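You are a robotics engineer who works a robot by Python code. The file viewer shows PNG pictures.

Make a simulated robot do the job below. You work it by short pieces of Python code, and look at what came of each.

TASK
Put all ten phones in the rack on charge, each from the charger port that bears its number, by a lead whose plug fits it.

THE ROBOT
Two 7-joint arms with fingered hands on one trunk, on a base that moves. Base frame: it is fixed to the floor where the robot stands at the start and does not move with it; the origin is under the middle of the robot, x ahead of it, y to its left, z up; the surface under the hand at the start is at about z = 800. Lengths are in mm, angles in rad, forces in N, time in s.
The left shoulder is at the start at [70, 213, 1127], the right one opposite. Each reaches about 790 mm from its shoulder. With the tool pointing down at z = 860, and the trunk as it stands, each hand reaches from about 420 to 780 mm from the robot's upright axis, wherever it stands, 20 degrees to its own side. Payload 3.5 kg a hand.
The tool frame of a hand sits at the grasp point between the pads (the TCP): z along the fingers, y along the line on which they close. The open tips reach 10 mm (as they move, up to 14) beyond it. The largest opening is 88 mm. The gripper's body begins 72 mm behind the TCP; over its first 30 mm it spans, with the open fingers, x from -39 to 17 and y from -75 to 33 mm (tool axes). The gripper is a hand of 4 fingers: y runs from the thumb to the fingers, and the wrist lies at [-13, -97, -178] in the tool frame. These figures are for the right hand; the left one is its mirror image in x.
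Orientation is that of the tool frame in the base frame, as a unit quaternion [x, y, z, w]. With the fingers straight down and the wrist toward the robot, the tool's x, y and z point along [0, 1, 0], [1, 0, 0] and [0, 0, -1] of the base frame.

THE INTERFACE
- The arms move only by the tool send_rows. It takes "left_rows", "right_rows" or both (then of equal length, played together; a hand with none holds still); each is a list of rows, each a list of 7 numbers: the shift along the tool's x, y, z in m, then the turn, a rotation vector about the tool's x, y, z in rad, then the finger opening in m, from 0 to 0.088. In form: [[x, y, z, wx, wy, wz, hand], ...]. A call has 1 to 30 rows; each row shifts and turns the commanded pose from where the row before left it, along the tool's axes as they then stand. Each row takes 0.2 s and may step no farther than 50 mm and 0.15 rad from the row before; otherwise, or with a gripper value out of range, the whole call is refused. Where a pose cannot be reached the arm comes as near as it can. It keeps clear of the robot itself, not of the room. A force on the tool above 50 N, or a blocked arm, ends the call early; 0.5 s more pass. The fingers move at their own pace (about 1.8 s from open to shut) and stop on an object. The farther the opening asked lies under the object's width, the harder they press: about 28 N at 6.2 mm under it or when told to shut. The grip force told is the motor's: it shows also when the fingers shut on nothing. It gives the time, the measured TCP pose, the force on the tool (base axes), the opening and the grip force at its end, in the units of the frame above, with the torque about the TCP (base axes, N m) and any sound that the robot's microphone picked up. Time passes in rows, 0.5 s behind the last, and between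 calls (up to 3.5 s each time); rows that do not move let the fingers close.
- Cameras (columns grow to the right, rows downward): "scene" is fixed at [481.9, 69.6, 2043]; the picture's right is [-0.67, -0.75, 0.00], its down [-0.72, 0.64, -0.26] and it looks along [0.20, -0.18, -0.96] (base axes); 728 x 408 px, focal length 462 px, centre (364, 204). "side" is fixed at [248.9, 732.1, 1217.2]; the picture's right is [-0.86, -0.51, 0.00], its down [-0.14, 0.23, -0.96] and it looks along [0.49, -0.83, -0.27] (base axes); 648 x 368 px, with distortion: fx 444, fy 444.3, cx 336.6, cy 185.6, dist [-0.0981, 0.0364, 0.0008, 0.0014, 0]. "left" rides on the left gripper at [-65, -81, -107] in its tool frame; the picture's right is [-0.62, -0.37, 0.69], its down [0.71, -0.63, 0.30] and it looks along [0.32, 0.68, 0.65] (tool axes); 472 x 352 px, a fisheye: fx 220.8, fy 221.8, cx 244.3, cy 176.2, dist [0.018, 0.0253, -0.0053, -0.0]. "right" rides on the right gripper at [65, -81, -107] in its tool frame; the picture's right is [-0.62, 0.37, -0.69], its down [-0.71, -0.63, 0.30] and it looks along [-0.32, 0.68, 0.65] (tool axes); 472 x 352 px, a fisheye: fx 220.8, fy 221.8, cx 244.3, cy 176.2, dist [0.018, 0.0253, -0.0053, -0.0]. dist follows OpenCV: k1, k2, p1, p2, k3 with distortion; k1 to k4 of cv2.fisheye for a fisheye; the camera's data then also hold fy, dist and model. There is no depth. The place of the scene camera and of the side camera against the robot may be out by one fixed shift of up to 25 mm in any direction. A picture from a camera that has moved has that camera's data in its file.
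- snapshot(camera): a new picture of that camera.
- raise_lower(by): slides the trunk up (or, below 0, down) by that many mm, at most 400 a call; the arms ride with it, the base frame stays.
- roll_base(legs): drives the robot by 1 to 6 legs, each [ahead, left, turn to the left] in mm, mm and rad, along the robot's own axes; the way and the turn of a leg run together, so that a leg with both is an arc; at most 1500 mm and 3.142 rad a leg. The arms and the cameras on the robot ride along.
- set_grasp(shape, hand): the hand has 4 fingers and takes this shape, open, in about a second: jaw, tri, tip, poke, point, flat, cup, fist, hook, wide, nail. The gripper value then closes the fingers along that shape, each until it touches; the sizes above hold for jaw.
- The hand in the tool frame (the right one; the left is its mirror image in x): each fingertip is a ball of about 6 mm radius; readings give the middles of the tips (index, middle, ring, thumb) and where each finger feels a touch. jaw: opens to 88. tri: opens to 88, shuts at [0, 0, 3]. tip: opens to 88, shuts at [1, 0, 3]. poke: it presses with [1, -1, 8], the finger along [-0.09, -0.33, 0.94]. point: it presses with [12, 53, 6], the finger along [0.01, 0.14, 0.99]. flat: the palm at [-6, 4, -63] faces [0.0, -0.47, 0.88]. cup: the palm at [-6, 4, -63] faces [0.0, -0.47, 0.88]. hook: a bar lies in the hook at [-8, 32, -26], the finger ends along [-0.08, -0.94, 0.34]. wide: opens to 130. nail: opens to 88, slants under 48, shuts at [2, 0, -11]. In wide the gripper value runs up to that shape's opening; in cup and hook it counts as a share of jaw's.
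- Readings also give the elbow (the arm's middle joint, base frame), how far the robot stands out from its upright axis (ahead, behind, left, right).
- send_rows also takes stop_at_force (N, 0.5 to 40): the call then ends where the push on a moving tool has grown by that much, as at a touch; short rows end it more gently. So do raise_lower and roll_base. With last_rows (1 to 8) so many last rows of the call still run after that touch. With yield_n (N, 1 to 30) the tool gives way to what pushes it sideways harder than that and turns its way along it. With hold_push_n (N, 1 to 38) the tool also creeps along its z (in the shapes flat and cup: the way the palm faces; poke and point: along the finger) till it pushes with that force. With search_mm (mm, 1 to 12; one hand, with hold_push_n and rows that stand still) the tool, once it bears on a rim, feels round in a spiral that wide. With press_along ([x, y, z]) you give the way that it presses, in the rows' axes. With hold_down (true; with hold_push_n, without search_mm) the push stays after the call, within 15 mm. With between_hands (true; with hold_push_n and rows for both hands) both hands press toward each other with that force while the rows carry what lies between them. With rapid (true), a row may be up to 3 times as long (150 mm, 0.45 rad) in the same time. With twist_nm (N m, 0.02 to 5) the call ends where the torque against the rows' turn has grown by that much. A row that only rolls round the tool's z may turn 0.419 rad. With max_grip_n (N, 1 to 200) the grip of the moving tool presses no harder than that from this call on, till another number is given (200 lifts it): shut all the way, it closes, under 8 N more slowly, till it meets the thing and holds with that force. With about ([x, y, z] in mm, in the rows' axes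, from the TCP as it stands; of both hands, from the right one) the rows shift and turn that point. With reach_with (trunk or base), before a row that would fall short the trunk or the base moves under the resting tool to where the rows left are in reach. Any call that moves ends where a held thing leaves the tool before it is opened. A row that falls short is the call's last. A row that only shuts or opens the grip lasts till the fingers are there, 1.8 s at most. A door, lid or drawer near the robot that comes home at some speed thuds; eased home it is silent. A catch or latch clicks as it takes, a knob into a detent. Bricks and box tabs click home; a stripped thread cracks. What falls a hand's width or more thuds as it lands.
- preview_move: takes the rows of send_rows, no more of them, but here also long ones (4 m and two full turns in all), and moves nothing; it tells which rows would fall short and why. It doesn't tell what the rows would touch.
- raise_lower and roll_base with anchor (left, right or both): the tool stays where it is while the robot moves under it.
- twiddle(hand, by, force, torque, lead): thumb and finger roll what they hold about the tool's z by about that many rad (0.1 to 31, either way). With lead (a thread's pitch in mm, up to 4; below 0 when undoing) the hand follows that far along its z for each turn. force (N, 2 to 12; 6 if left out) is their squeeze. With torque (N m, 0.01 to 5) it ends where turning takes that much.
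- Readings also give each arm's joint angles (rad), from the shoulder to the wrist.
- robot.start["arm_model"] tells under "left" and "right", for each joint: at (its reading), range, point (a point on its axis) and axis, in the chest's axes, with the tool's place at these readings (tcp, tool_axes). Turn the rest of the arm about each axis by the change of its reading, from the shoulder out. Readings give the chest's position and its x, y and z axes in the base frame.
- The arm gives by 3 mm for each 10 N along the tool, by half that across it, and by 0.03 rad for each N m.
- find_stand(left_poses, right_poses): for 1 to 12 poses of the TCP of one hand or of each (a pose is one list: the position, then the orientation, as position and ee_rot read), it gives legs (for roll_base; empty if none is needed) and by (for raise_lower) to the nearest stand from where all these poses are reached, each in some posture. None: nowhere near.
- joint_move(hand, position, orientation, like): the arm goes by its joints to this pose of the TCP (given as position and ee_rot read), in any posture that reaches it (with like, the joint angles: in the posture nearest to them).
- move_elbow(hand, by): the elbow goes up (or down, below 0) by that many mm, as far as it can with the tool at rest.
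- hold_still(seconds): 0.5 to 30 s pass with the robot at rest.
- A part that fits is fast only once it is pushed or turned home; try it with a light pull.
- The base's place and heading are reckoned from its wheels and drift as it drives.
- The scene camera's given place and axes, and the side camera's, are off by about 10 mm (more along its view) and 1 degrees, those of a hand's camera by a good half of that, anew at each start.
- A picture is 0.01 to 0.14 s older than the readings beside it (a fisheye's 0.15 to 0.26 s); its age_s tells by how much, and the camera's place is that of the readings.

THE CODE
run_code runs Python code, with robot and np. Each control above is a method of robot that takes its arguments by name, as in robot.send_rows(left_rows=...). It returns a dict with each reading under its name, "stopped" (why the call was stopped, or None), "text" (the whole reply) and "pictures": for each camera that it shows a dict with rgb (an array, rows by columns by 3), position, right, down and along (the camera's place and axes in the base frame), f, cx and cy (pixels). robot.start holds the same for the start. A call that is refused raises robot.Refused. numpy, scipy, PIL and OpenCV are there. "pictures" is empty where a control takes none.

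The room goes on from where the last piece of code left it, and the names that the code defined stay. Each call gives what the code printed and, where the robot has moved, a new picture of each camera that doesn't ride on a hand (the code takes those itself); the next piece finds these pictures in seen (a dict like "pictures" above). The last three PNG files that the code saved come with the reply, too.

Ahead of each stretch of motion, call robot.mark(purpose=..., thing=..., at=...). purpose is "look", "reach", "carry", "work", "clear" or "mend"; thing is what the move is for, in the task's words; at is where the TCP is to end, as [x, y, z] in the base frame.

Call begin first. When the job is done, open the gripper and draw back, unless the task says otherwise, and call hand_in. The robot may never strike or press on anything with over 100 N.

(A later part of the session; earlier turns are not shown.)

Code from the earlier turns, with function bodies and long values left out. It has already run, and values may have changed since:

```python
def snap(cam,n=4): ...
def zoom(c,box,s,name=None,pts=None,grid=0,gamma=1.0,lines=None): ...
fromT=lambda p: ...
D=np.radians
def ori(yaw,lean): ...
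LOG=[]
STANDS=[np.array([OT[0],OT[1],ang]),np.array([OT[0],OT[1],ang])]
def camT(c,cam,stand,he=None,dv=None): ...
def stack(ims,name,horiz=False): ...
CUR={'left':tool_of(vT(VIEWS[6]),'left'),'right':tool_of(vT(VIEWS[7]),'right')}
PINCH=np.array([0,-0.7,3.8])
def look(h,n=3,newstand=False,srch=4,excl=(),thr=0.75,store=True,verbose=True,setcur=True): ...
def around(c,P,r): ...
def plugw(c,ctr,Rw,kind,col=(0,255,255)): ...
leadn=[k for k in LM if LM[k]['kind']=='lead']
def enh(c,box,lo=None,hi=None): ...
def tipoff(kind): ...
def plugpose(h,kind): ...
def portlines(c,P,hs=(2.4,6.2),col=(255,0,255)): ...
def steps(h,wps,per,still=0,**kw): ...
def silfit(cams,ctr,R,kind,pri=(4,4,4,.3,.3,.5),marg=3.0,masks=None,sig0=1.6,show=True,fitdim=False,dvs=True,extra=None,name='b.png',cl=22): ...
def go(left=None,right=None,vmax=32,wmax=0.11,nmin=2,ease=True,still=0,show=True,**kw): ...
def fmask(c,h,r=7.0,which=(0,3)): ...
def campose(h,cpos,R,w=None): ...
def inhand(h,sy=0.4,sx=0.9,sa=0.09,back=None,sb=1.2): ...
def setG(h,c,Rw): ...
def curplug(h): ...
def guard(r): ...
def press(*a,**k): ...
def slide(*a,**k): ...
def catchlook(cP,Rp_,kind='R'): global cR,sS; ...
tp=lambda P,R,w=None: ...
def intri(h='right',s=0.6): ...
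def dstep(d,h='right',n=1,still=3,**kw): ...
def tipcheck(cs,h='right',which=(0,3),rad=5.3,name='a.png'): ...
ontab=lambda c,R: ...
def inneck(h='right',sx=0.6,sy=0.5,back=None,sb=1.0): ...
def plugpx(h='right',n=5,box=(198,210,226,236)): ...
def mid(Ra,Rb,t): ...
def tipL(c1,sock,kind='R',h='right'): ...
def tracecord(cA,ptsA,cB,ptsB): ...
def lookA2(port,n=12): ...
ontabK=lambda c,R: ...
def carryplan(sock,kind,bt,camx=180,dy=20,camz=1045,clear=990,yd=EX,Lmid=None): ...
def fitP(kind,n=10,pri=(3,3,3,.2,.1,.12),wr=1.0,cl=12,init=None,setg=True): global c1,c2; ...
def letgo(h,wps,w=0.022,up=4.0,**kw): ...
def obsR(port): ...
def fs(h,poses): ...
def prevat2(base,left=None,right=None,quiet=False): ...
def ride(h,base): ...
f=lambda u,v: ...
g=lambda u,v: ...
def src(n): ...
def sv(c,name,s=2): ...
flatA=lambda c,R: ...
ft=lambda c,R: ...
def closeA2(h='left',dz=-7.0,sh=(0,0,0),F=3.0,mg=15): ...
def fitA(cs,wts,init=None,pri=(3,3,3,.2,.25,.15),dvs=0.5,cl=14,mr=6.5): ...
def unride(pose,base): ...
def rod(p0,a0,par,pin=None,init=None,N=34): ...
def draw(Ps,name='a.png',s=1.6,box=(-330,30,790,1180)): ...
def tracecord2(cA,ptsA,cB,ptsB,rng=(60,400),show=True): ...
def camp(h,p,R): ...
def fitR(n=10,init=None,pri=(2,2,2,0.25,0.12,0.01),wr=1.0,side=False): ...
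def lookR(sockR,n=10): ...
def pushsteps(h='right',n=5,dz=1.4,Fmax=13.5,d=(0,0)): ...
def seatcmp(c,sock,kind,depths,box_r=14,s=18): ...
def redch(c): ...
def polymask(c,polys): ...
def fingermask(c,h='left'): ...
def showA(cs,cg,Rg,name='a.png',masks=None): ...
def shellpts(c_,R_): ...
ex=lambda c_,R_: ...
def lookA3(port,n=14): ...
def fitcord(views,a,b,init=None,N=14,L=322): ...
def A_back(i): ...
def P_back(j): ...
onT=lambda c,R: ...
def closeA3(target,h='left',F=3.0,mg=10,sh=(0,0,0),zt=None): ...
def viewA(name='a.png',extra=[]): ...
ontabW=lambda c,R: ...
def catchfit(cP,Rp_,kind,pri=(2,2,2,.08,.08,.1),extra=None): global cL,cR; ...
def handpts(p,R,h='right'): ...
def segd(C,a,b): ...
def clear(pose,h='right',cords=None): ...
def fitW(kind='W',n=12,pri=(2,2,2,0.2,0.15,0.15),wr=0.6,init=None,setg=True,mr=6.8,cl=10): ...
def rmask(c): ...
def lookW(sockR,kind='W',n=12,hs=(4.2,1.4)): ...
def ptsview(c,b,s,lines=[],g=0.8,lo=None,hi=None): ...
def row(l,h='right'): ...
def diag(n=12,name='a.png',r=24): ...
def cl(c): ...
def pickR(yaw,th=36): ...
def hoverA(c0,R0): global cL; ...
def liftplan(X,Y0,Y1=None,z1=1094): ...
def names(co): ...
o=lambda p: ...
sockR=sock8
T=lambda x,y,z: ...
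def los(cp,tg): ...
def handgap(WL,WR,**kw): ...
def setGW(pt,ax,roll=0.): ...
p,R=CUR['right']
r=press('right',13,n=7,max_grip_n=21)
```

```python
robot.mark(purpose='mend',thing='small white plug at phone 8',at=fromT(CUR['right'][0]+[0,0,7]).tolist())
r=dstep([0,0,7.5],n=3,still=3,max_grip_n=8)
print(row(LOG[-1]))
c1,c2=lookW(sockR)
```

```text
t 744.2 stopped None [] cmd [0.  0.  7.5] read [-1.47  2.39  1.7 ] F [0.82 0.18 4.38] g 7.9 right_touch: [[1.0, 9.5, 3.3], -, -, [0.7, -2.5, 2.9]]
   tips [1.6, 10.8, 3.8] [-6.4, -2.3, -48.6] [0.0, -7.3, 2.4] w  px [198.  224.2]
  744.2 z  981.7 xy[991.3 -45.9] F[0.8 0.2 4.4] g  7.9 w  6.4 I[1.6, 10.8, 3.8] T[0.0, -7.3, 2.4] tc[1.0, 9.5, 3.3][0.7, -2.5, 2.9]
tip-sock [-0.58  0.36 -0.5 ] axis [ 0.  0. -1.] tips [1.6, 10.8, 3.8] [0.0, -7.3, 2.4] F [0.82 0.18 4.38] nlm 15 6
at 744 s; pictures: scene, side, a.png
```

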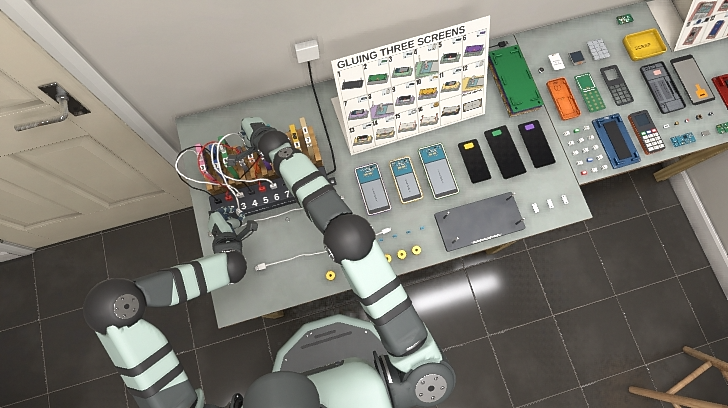

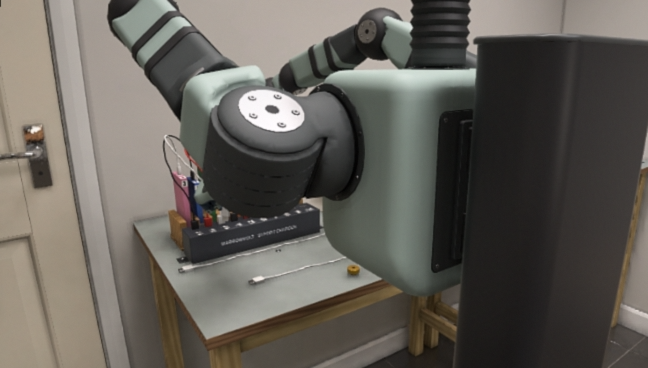

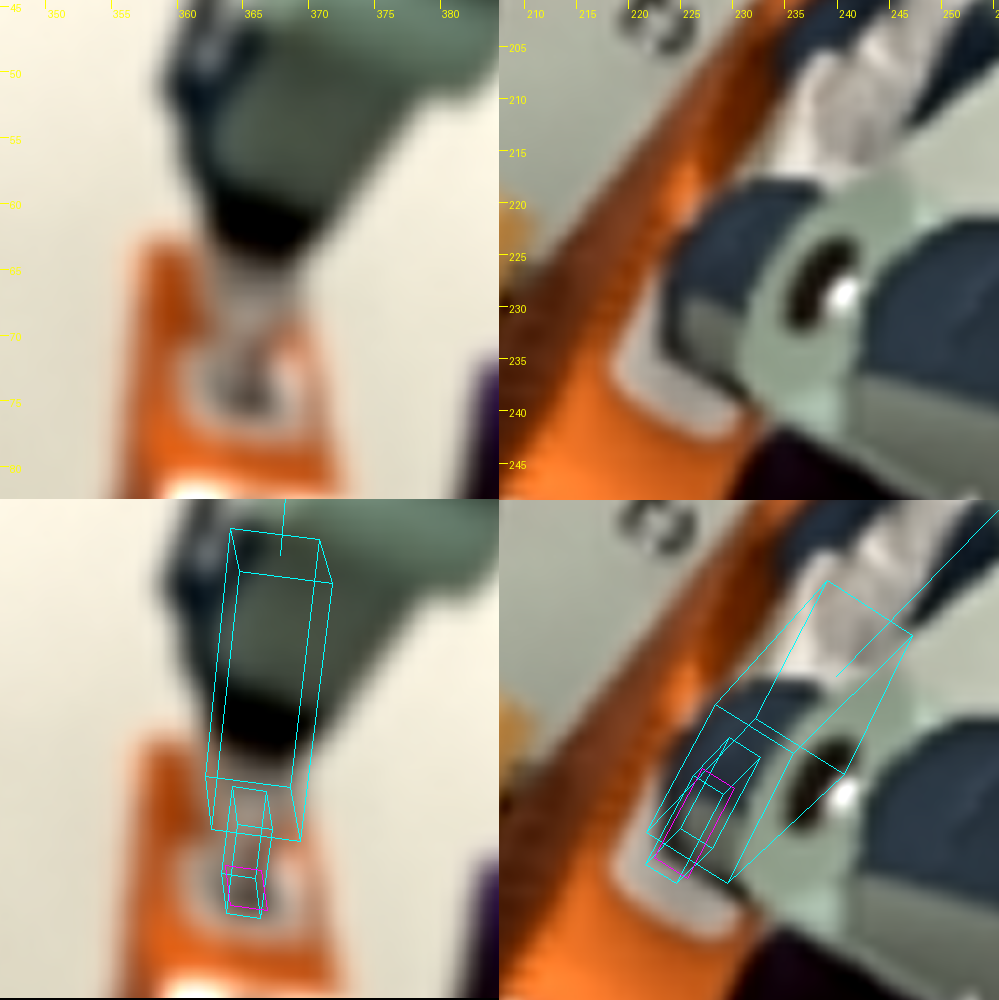

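```python
r=dstep([0.5,-1.0,7.0],n=3,still=3,max_grip_n=7)
print(row(LOG[-1]))
c1,c2=lookW(sockR)
```

```text
t 745.5 stopped None [] cmd [ 0.5 -1.   7. ] read [-0.11 -1.52  5.9 ] F [ 0.01 -0.06  0.08] g 6.8 right_touch: [[0.5, 7.9, 3.9], -, -, [-0.3, -3.3, 3.7]]
   tips [1.6, 10.8, 3.8] [-6.4, -2.3, -48.6] [0.8, -9.1, 2.9] w  px [198.   225.44]
  745.5 z  987.6 xy[990.5 -47.2] F[ 0.  -0.1  0.1] g  6.8 w  4.3 I[1.6, 10.8, 3.8] T[0.8, -9.1, 2.9] tc[0.5, 7.9, 3.9][-0.3, -3.3, 3.7]
tip-sock [-1.08 -0.27  3.25] axis [ 0.    0.01 -1.  ] tips [1.6, 10.8, 3.8] [0.8, -9.1, 2.9] F [ 0.01 -0.06  0.08] nlm 15 6
at 746 s; pictures: scene, side, a.png
```

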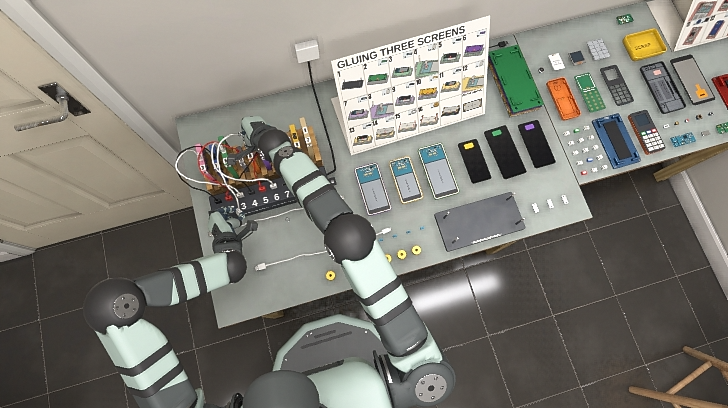

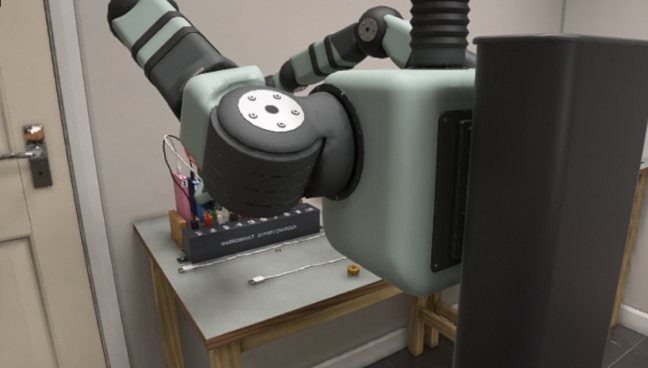

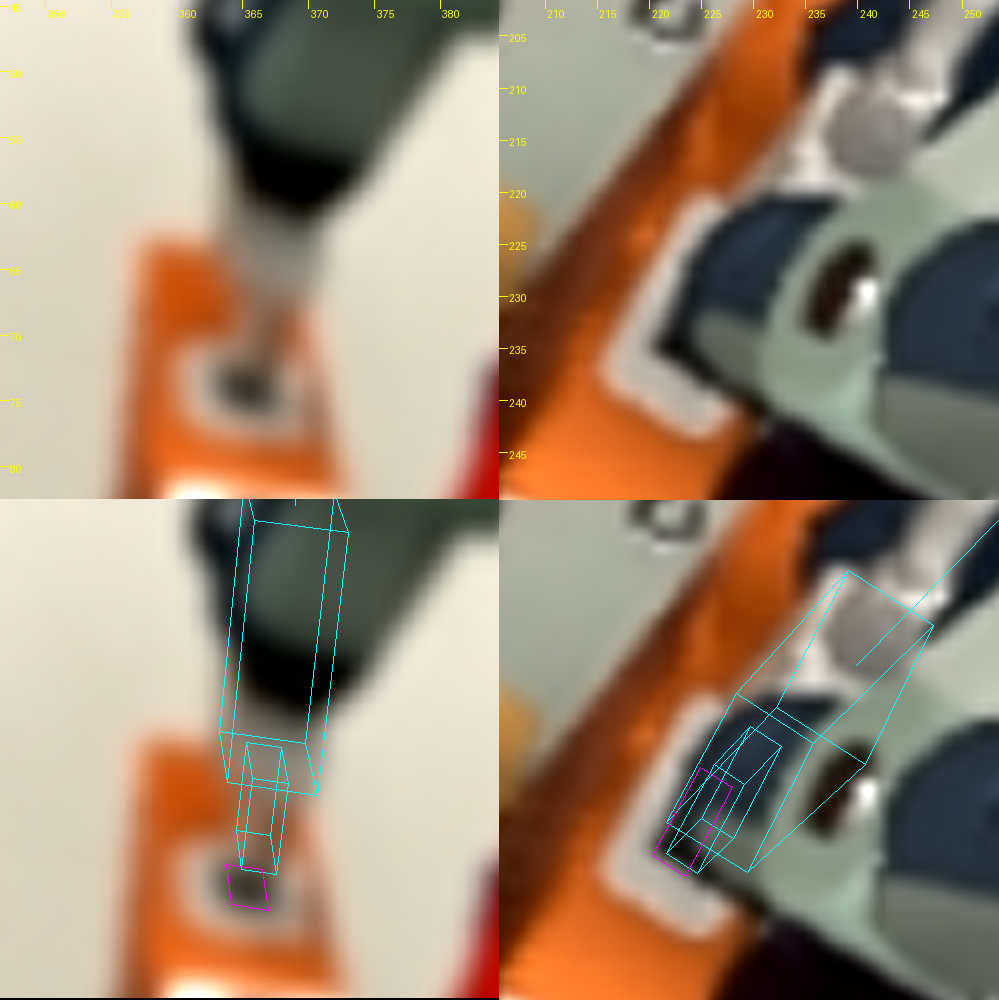

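```python
sT=camT(snap('scene',4),'scene',STANDS[0])
stack([zoom(c1,(230,0,472,230),3.5,grid=10,lines=cl(c1)),zoom(c2,(0,150,400,352),2.6,grid=10)],'a.png',True)
```

```text
at 746 s; pictures: a.png
```

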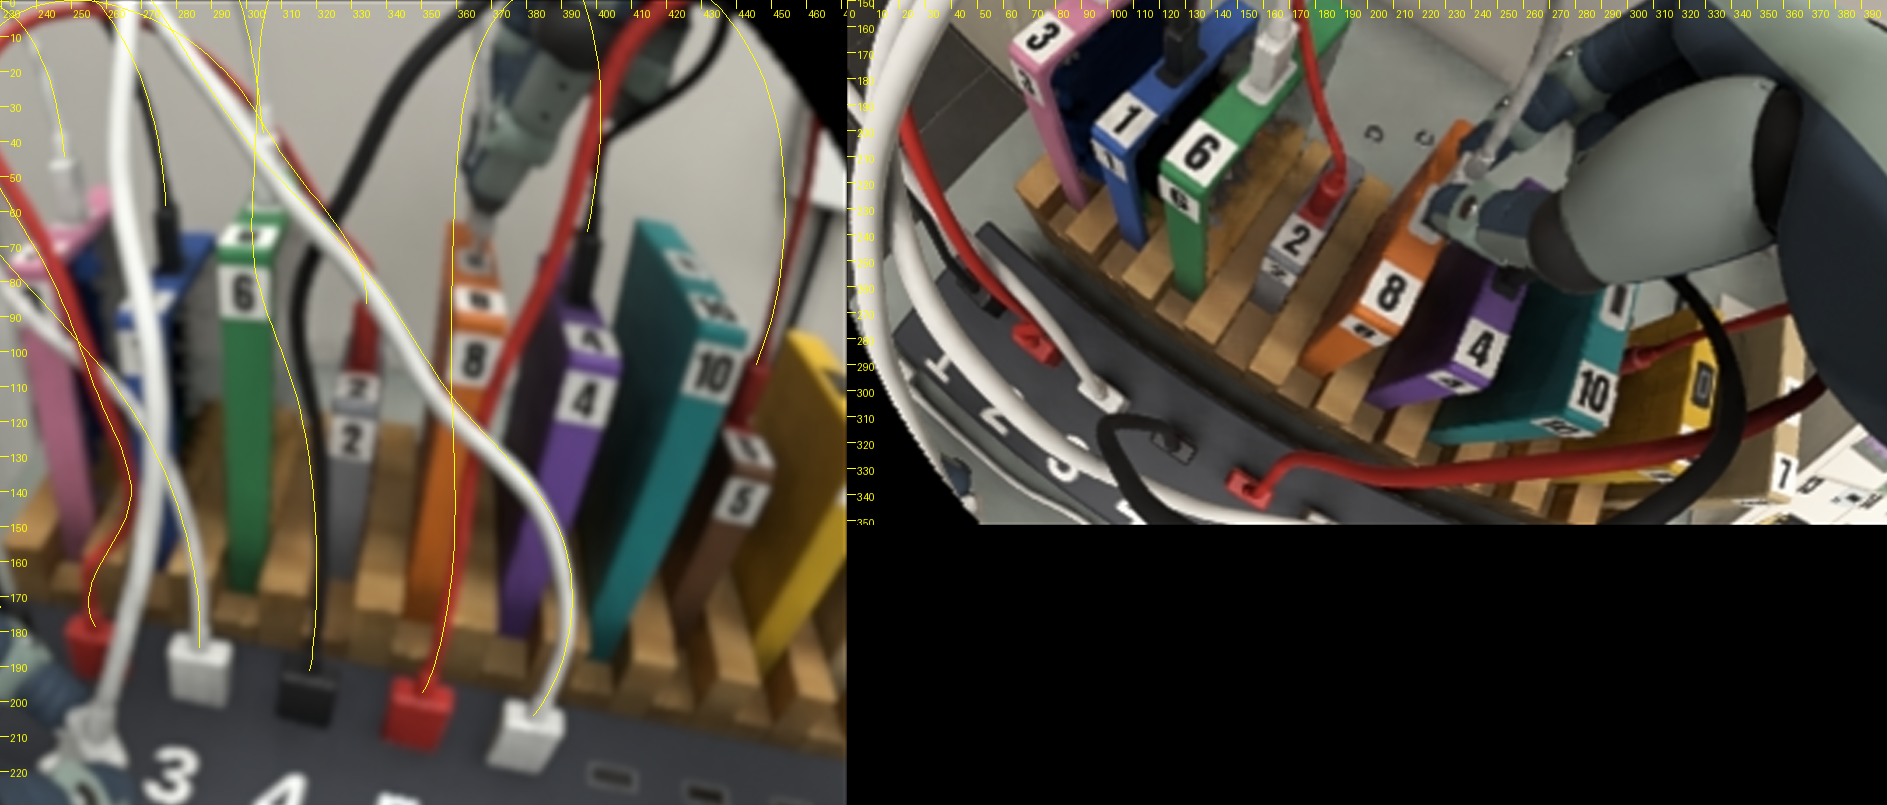

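```python
c1front=c1;c2front=c2
Pa=campose('left',[205,-110,1042],ori(D(38),D(-38)));Pb=campose('left',[236,-58,1030],ori(D(26),D(-38)))
for P in(Pa,Pb): print((P[0]+P[1]@PINCH).round(),clear(P,'left'))
print(los([236,-58,1030],sockR+[0,0,4]))
robot.mark(purpose='look',thing='small white plug at the socket of phone 8',at=fromT(Pb[0]).tolist())
r=guard(go(left=[Pa,Pb],vmax=26,still=2))
c1=diag(16)
zoom(c1,(0,0,472,352),2,'b.png')
```

```text
[281. -72. 915.] {}
[319. -37. 903.] {}
{4: 7, 2: 17, 3: 24}
t 747.4 stopped: None []
  left T [319.9 -32.6 907.5] F [ 0.1 -0.1  0.1] w 11.3 g 7.3 q [2.14 0.66 0.5  1.81 0.17 0.36 0.1 ]  [[0.0, 7.2, 3.5], -, -, [0.9, -8.8, 2.9]]
tip-sock [-1.08 -0.27  3.25]
at 748 s; pictures: scene, side, a.png, b.png
```

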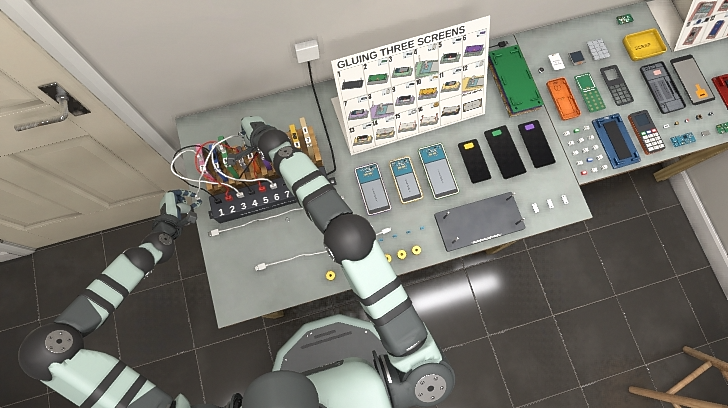

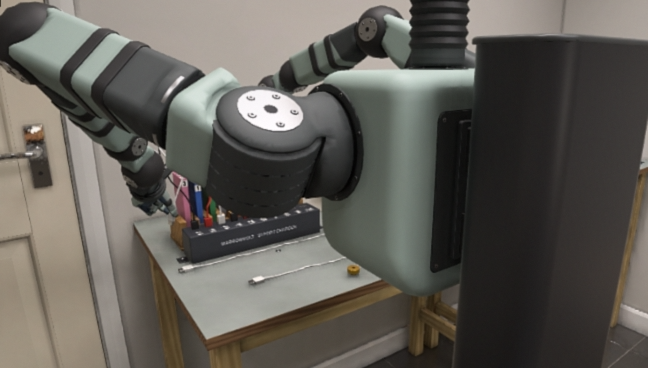

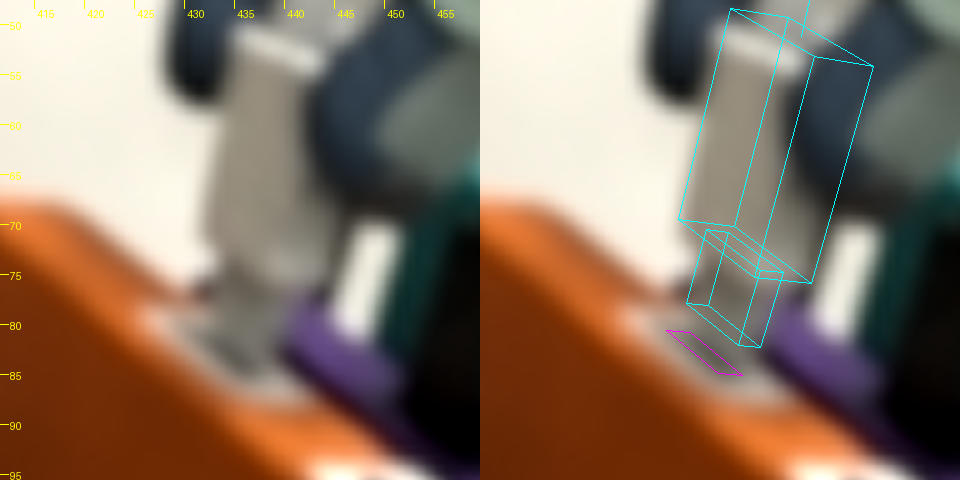

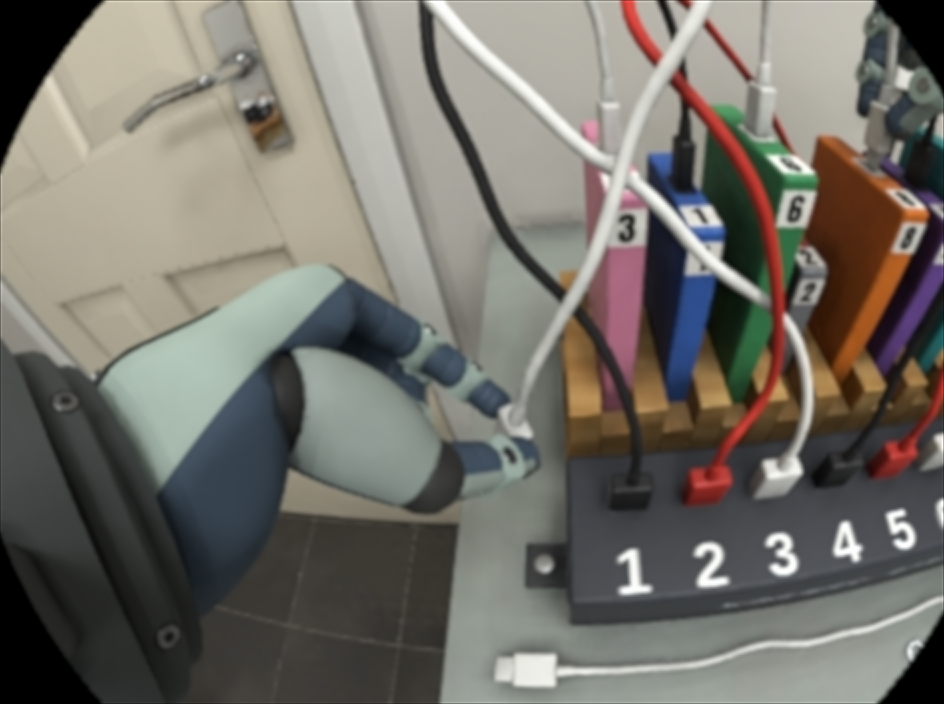

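```python
cg,Rg=curplug('right')
c3,R3=silfit([(c1,1.0),(c1front,1.0),(c2front,0.6)],cg+[0,0,-0.7],Rg,'W',masks=[fmask(c1,'right',7.2),fmask(c1front,'right',7.2),rmask(c2front)],cl=8,dvs=0.15,pri=(1.5,1.5,1.5,.1,.1,.1),extra=inhand('right',sy=0.6,sx=1.2,sa=0.12))
print('tip-sock',c3+R3[:,2]*tipoff('W')-sockR)
b=around(c1,sockR+[0,0,12],21);e=enh(c1,b)
stack([zoom(e,b,16,grid=5,gamma=1.3),zoom(e,b,16,gamma=1.3,lines=plugw(c1,c3,R3,'W')+portlines(c1,sockR,(4.2,1.4)))],'a.png',True)
```

```text
ctr [ 399.15 -200.93  976.69] axis [-0.04  0.03 -1.  ] width dir [ 1.    0.09 -0.03] 
 q [-0.57  0.24  0.11] [ 2.05  1.72 -5.31] sd [0.22 0.32 0.25] [1.65 1.21 1.61] dim [ 6.5 11.7 19.3] px [-0.04 -0.02  0.02 -0.   -0.02 -0.01] cost 176.5
tip-sock [-1.46 -0.36  2.46]
at 748 s; pictures: b.png, a.png
```

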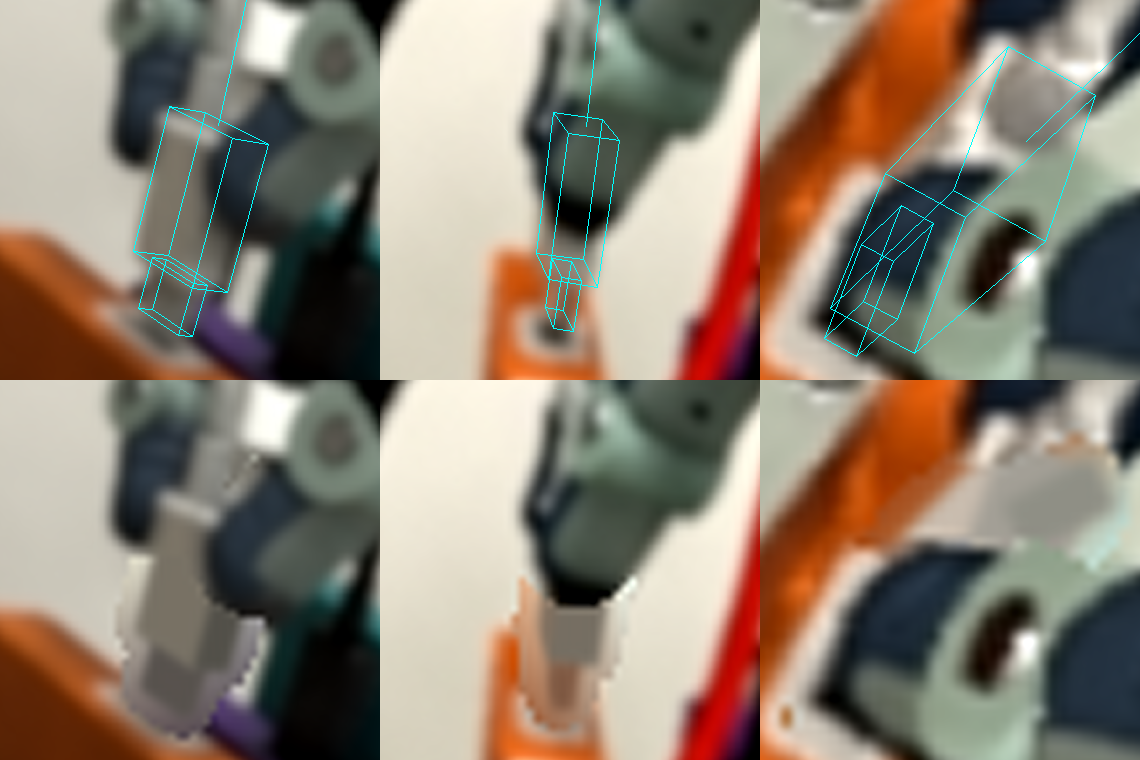

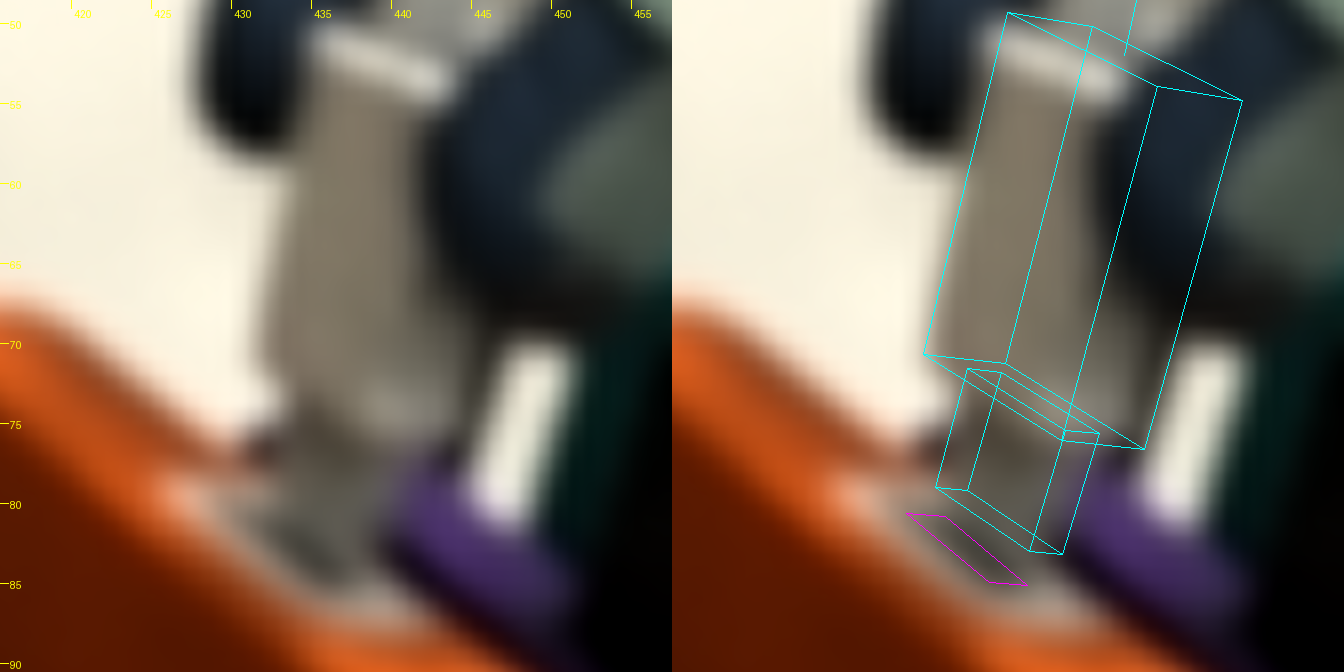

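```python
def setW(tip,ax,wd,h='right',kind='W'):
    ax=np.array(ax,float);ax/=np.linalg.norm(ax);y=np.array(wd,float);y=y-ax*(y@ax);y/=np.linalg.norm(y);Rw=np.array([np.cross(y,ax),y,ax]).T
    setG(h,np.array(tip,float)-ax*tipoff(kind),Rw)
setW(sockR+[-1.15,-0.35,2.45],[-0.055,0.012,-1],[1,0.055,0])
tgt=T(sockR[0]+0.15,sockR[1]+0.1,sockR[2]+1.2)
robot.mark(purpose='work',thing='small white plug into phone 8',at=fromT(tgt[0]+[0,0,-8.2]).tolist())
r=guard(steps('right',[tgt],[3],still=2))
def look2(n=16,kind='W'):
    c1=look('left',n,excl=leadn,verbose=False,store=False);c2=look('right',n,excl=leadn,verbose=False,store=False)
    t,Rw=plugpose('right',kind);print('tip-sock',t-sockR,'axis',Rw[:,2],'nlm',len(c1['v'].get('M',{})),len(c2['v'].get('M',{})),row(LOG[-1]))
    cg,Rg=curplug('right');ims=[]
    for x,rr,z,g in((c1,20,12,1.2),(c2,22,12,1.0)):
        b=around(x,sockR+[0,0,z],rr);e=enh(x,b);s=560/(b[2]-b[0])
        ims.append(stack([zoom(e,b,s,grid=5,gamma=g),zoom(e,b,s,gamma=g,lines=plugw(x,cg,Rg,kind)+portlines(x,sockR,(4.2,1.4)))],None))
    stack(ims,'a.png',True);return c1,c2
c1,c2=look2()
```

```text
t 748.6 stopped None [] cmd [-0.18  0.84 -1.27] read [ 1.    1.54 -1.4 ] F [ 0.06  0.25 -0.22] g 7.6 right_touch: [[0.5, 7.7, 4.6], -, -, [-0.4, -4.1, 3.3]]
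tip-sock [0.93 0.75 0.45] axis [ 0. -0. -1.] nlm 10 7   748.6 z  986.1 xy[992.2 -46. ] F[ 0.1  0.2 -0.2] g  7.6 w  4.3 I[0.8, 10.3, 3.6] T[0.8, -9.1, 2.9] tc[0.5, 7.7, 4.6][-0.4, -4.1, 3.3]
at 749 s; pictures: scene, side, a.png
```

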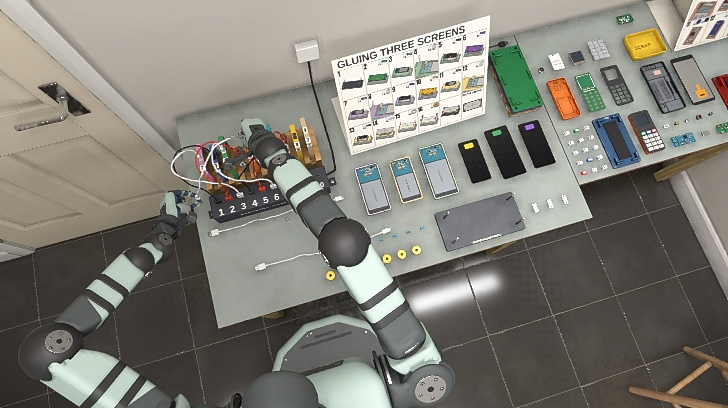

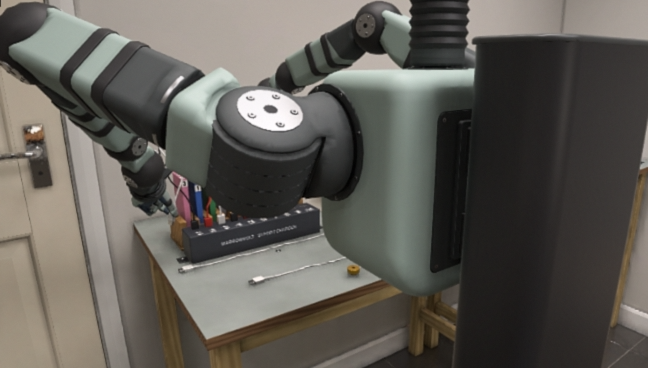

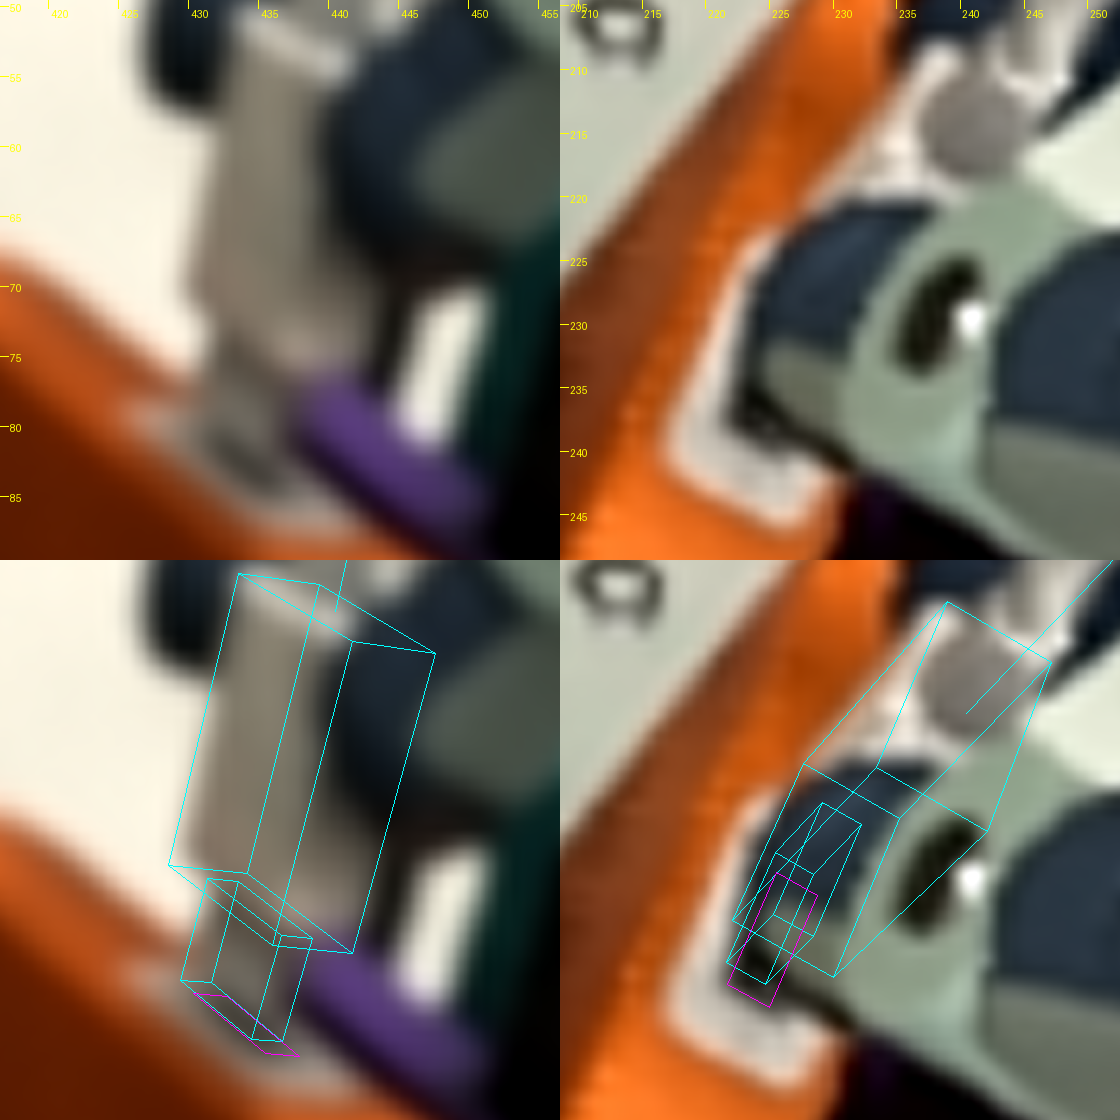

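```python
r=dstep([-0.7,-0.6,-0.6],still=2)
c1,c2=look2()
```

```text
t 749.3 stopped None [] cmd [-0.7 -0.6 -0.6] read [-1.97  0.1  -0.8 ] F [0.62 0.59 0.53] g 6.5 right_touch: [[0.6, 7.9, 3.9], -, -, [0.4, -4.0, 2.5]]
   tips [1.4, 11.7, 3.9] [-6.4, -2.3, -48.6] [0.8, -9.1, 2.9] w  px [198.   227.85]
tip-sock [ 0.41  0.28 -0.45] axis [-0. -0. -1.] nlm 10 7   749.3 z  985.3 xy[990.5 -45. ] F[0.6 0.6 0.5] g  6.5 w  4.3 I[1.4, 11.7, 3.9] T[0.8, -9.1, 2.9] tc[0.6, 7.9, 3.9][0.4, -4.0, 2.5]
at 749 s; pictures: scene, side, a.png
```

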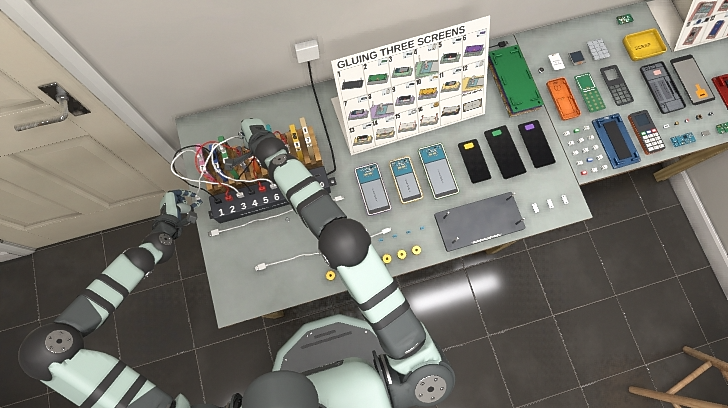

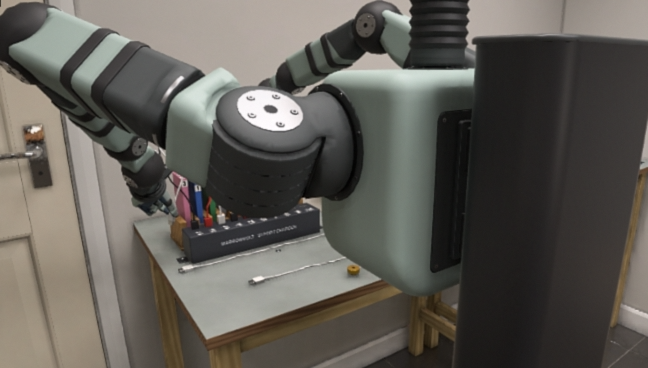

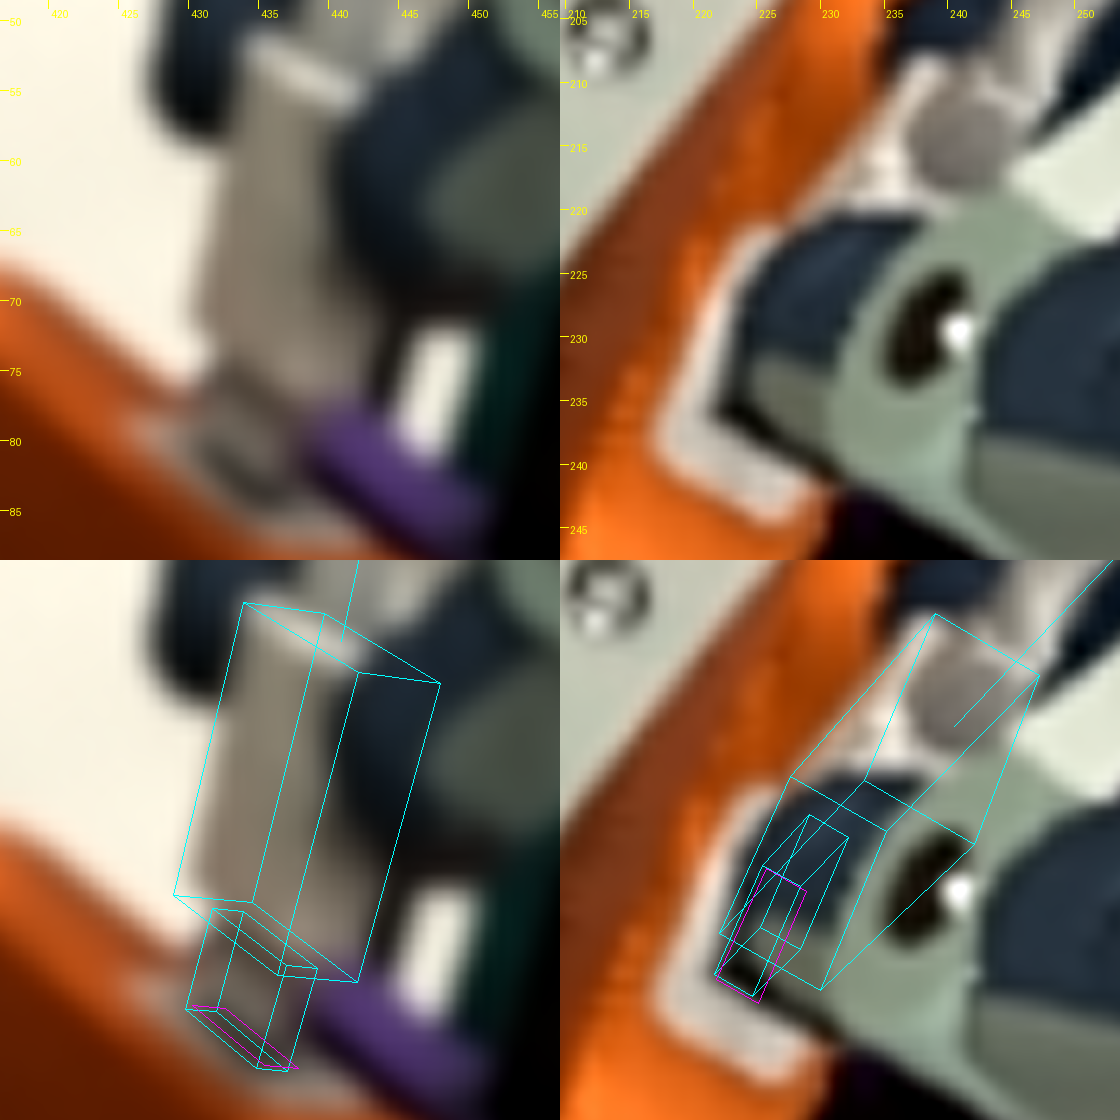

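```python
r=press('right',7,n=5,max_grip_n=13)
c1,c2=look2()
```

```text
t 750.5 stopped: None []
  right T [ 398.8 -197.9  980.9] F [-0.9  0.2  3.8] w 4.3 g 12.5 q [ 2.17 -0.25  0.22  1.11  0.03 -0.23  0.46]  [[4.2, 7.4, 3.9], -, -, [-0.9, -4.4, 2.2]]
moved [ 0.88  0.69 -4.4 ] meanF [-0.92  0.19  3.85] right_touch: [[4.2, 7.4, 3.9], -, -, [-0.9, -4.4, 2.2]]
tip-sock [ 0.26  0.49 -3.84] axis [ 0. -0. -1.] nlm 9 7   750.5 z  980.9 xy[991.6 -44.8] F[-0.9  0.2  3.8] g 12.5 w  4.3 I[4.9, 9.7, 4.2] T[-2.6, -6.7, 2.8] tc[4.2, 7.4, 3.9][-0.9, -4.4, 2.2]
at 751 s; pictures: scene, side, a.png
```

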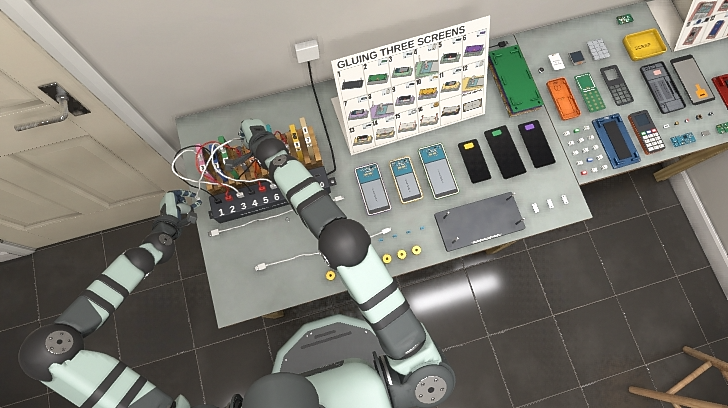

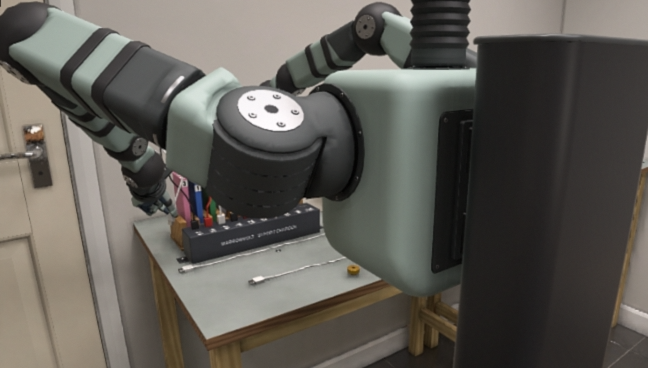

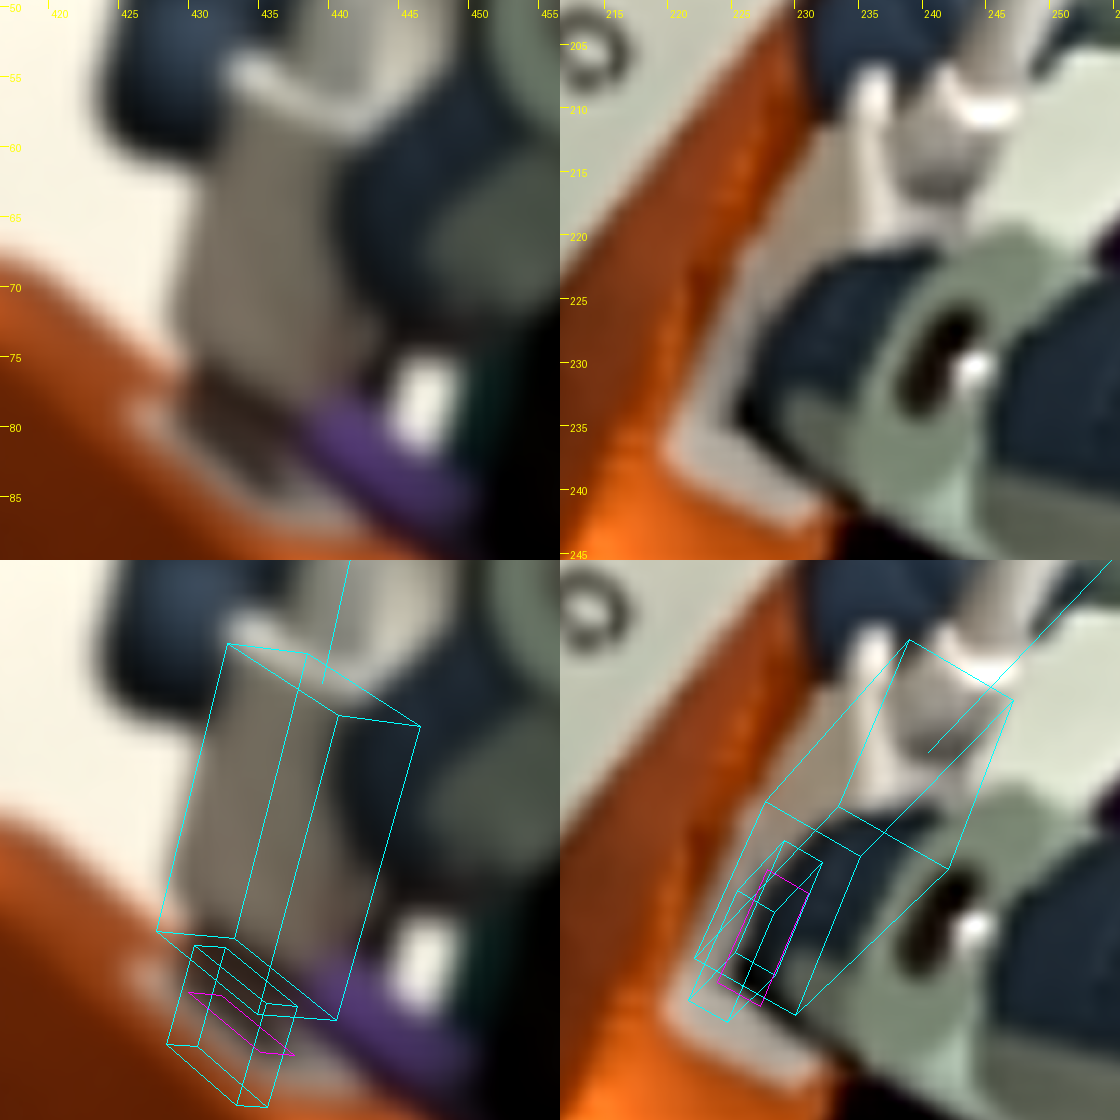

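```python
robot.mark(purpose='mend',thing='small white plug at phone 8',at=fromT(CUR['right'][0]+[0,0,5]).tolist())
r=dstep([0,0,7.0],n=3,still=4,max_grip_n=5)
c1,c2=look2()
```

```text
t 752.1 stopped None [] cmd [0. 0. 7.] read [-0.   -2.59  3.4 ] F [-0.12  0.11  0.3 ] g 5.3 right_touch: [[-0.7, 5.0, 3.1], -, -, [0.5, -7.8, 3.4]]
   tips [1.2, 8.3, 3.5] [-7.4, -1.9, -48.7] [-1.0, -8.2, 2.9] w  px [198.   227.77]
tip-sock [ 0.36 -0.32 -0.74] axis [-0. -0. -1.] nlm 9 9   752.1 z  984.3 xy[990.4 -47.1] F[-0.1  0.1  0.3] g  5.3 w  3.8 I[1.2, 8.3, 3.5] T[-1.0, -8.2, 2.9] tc[-0.7, 5.0, 3.1][0.5, -7.8, 3.4]
at 753 s; pictures: scene, side, a.png
```

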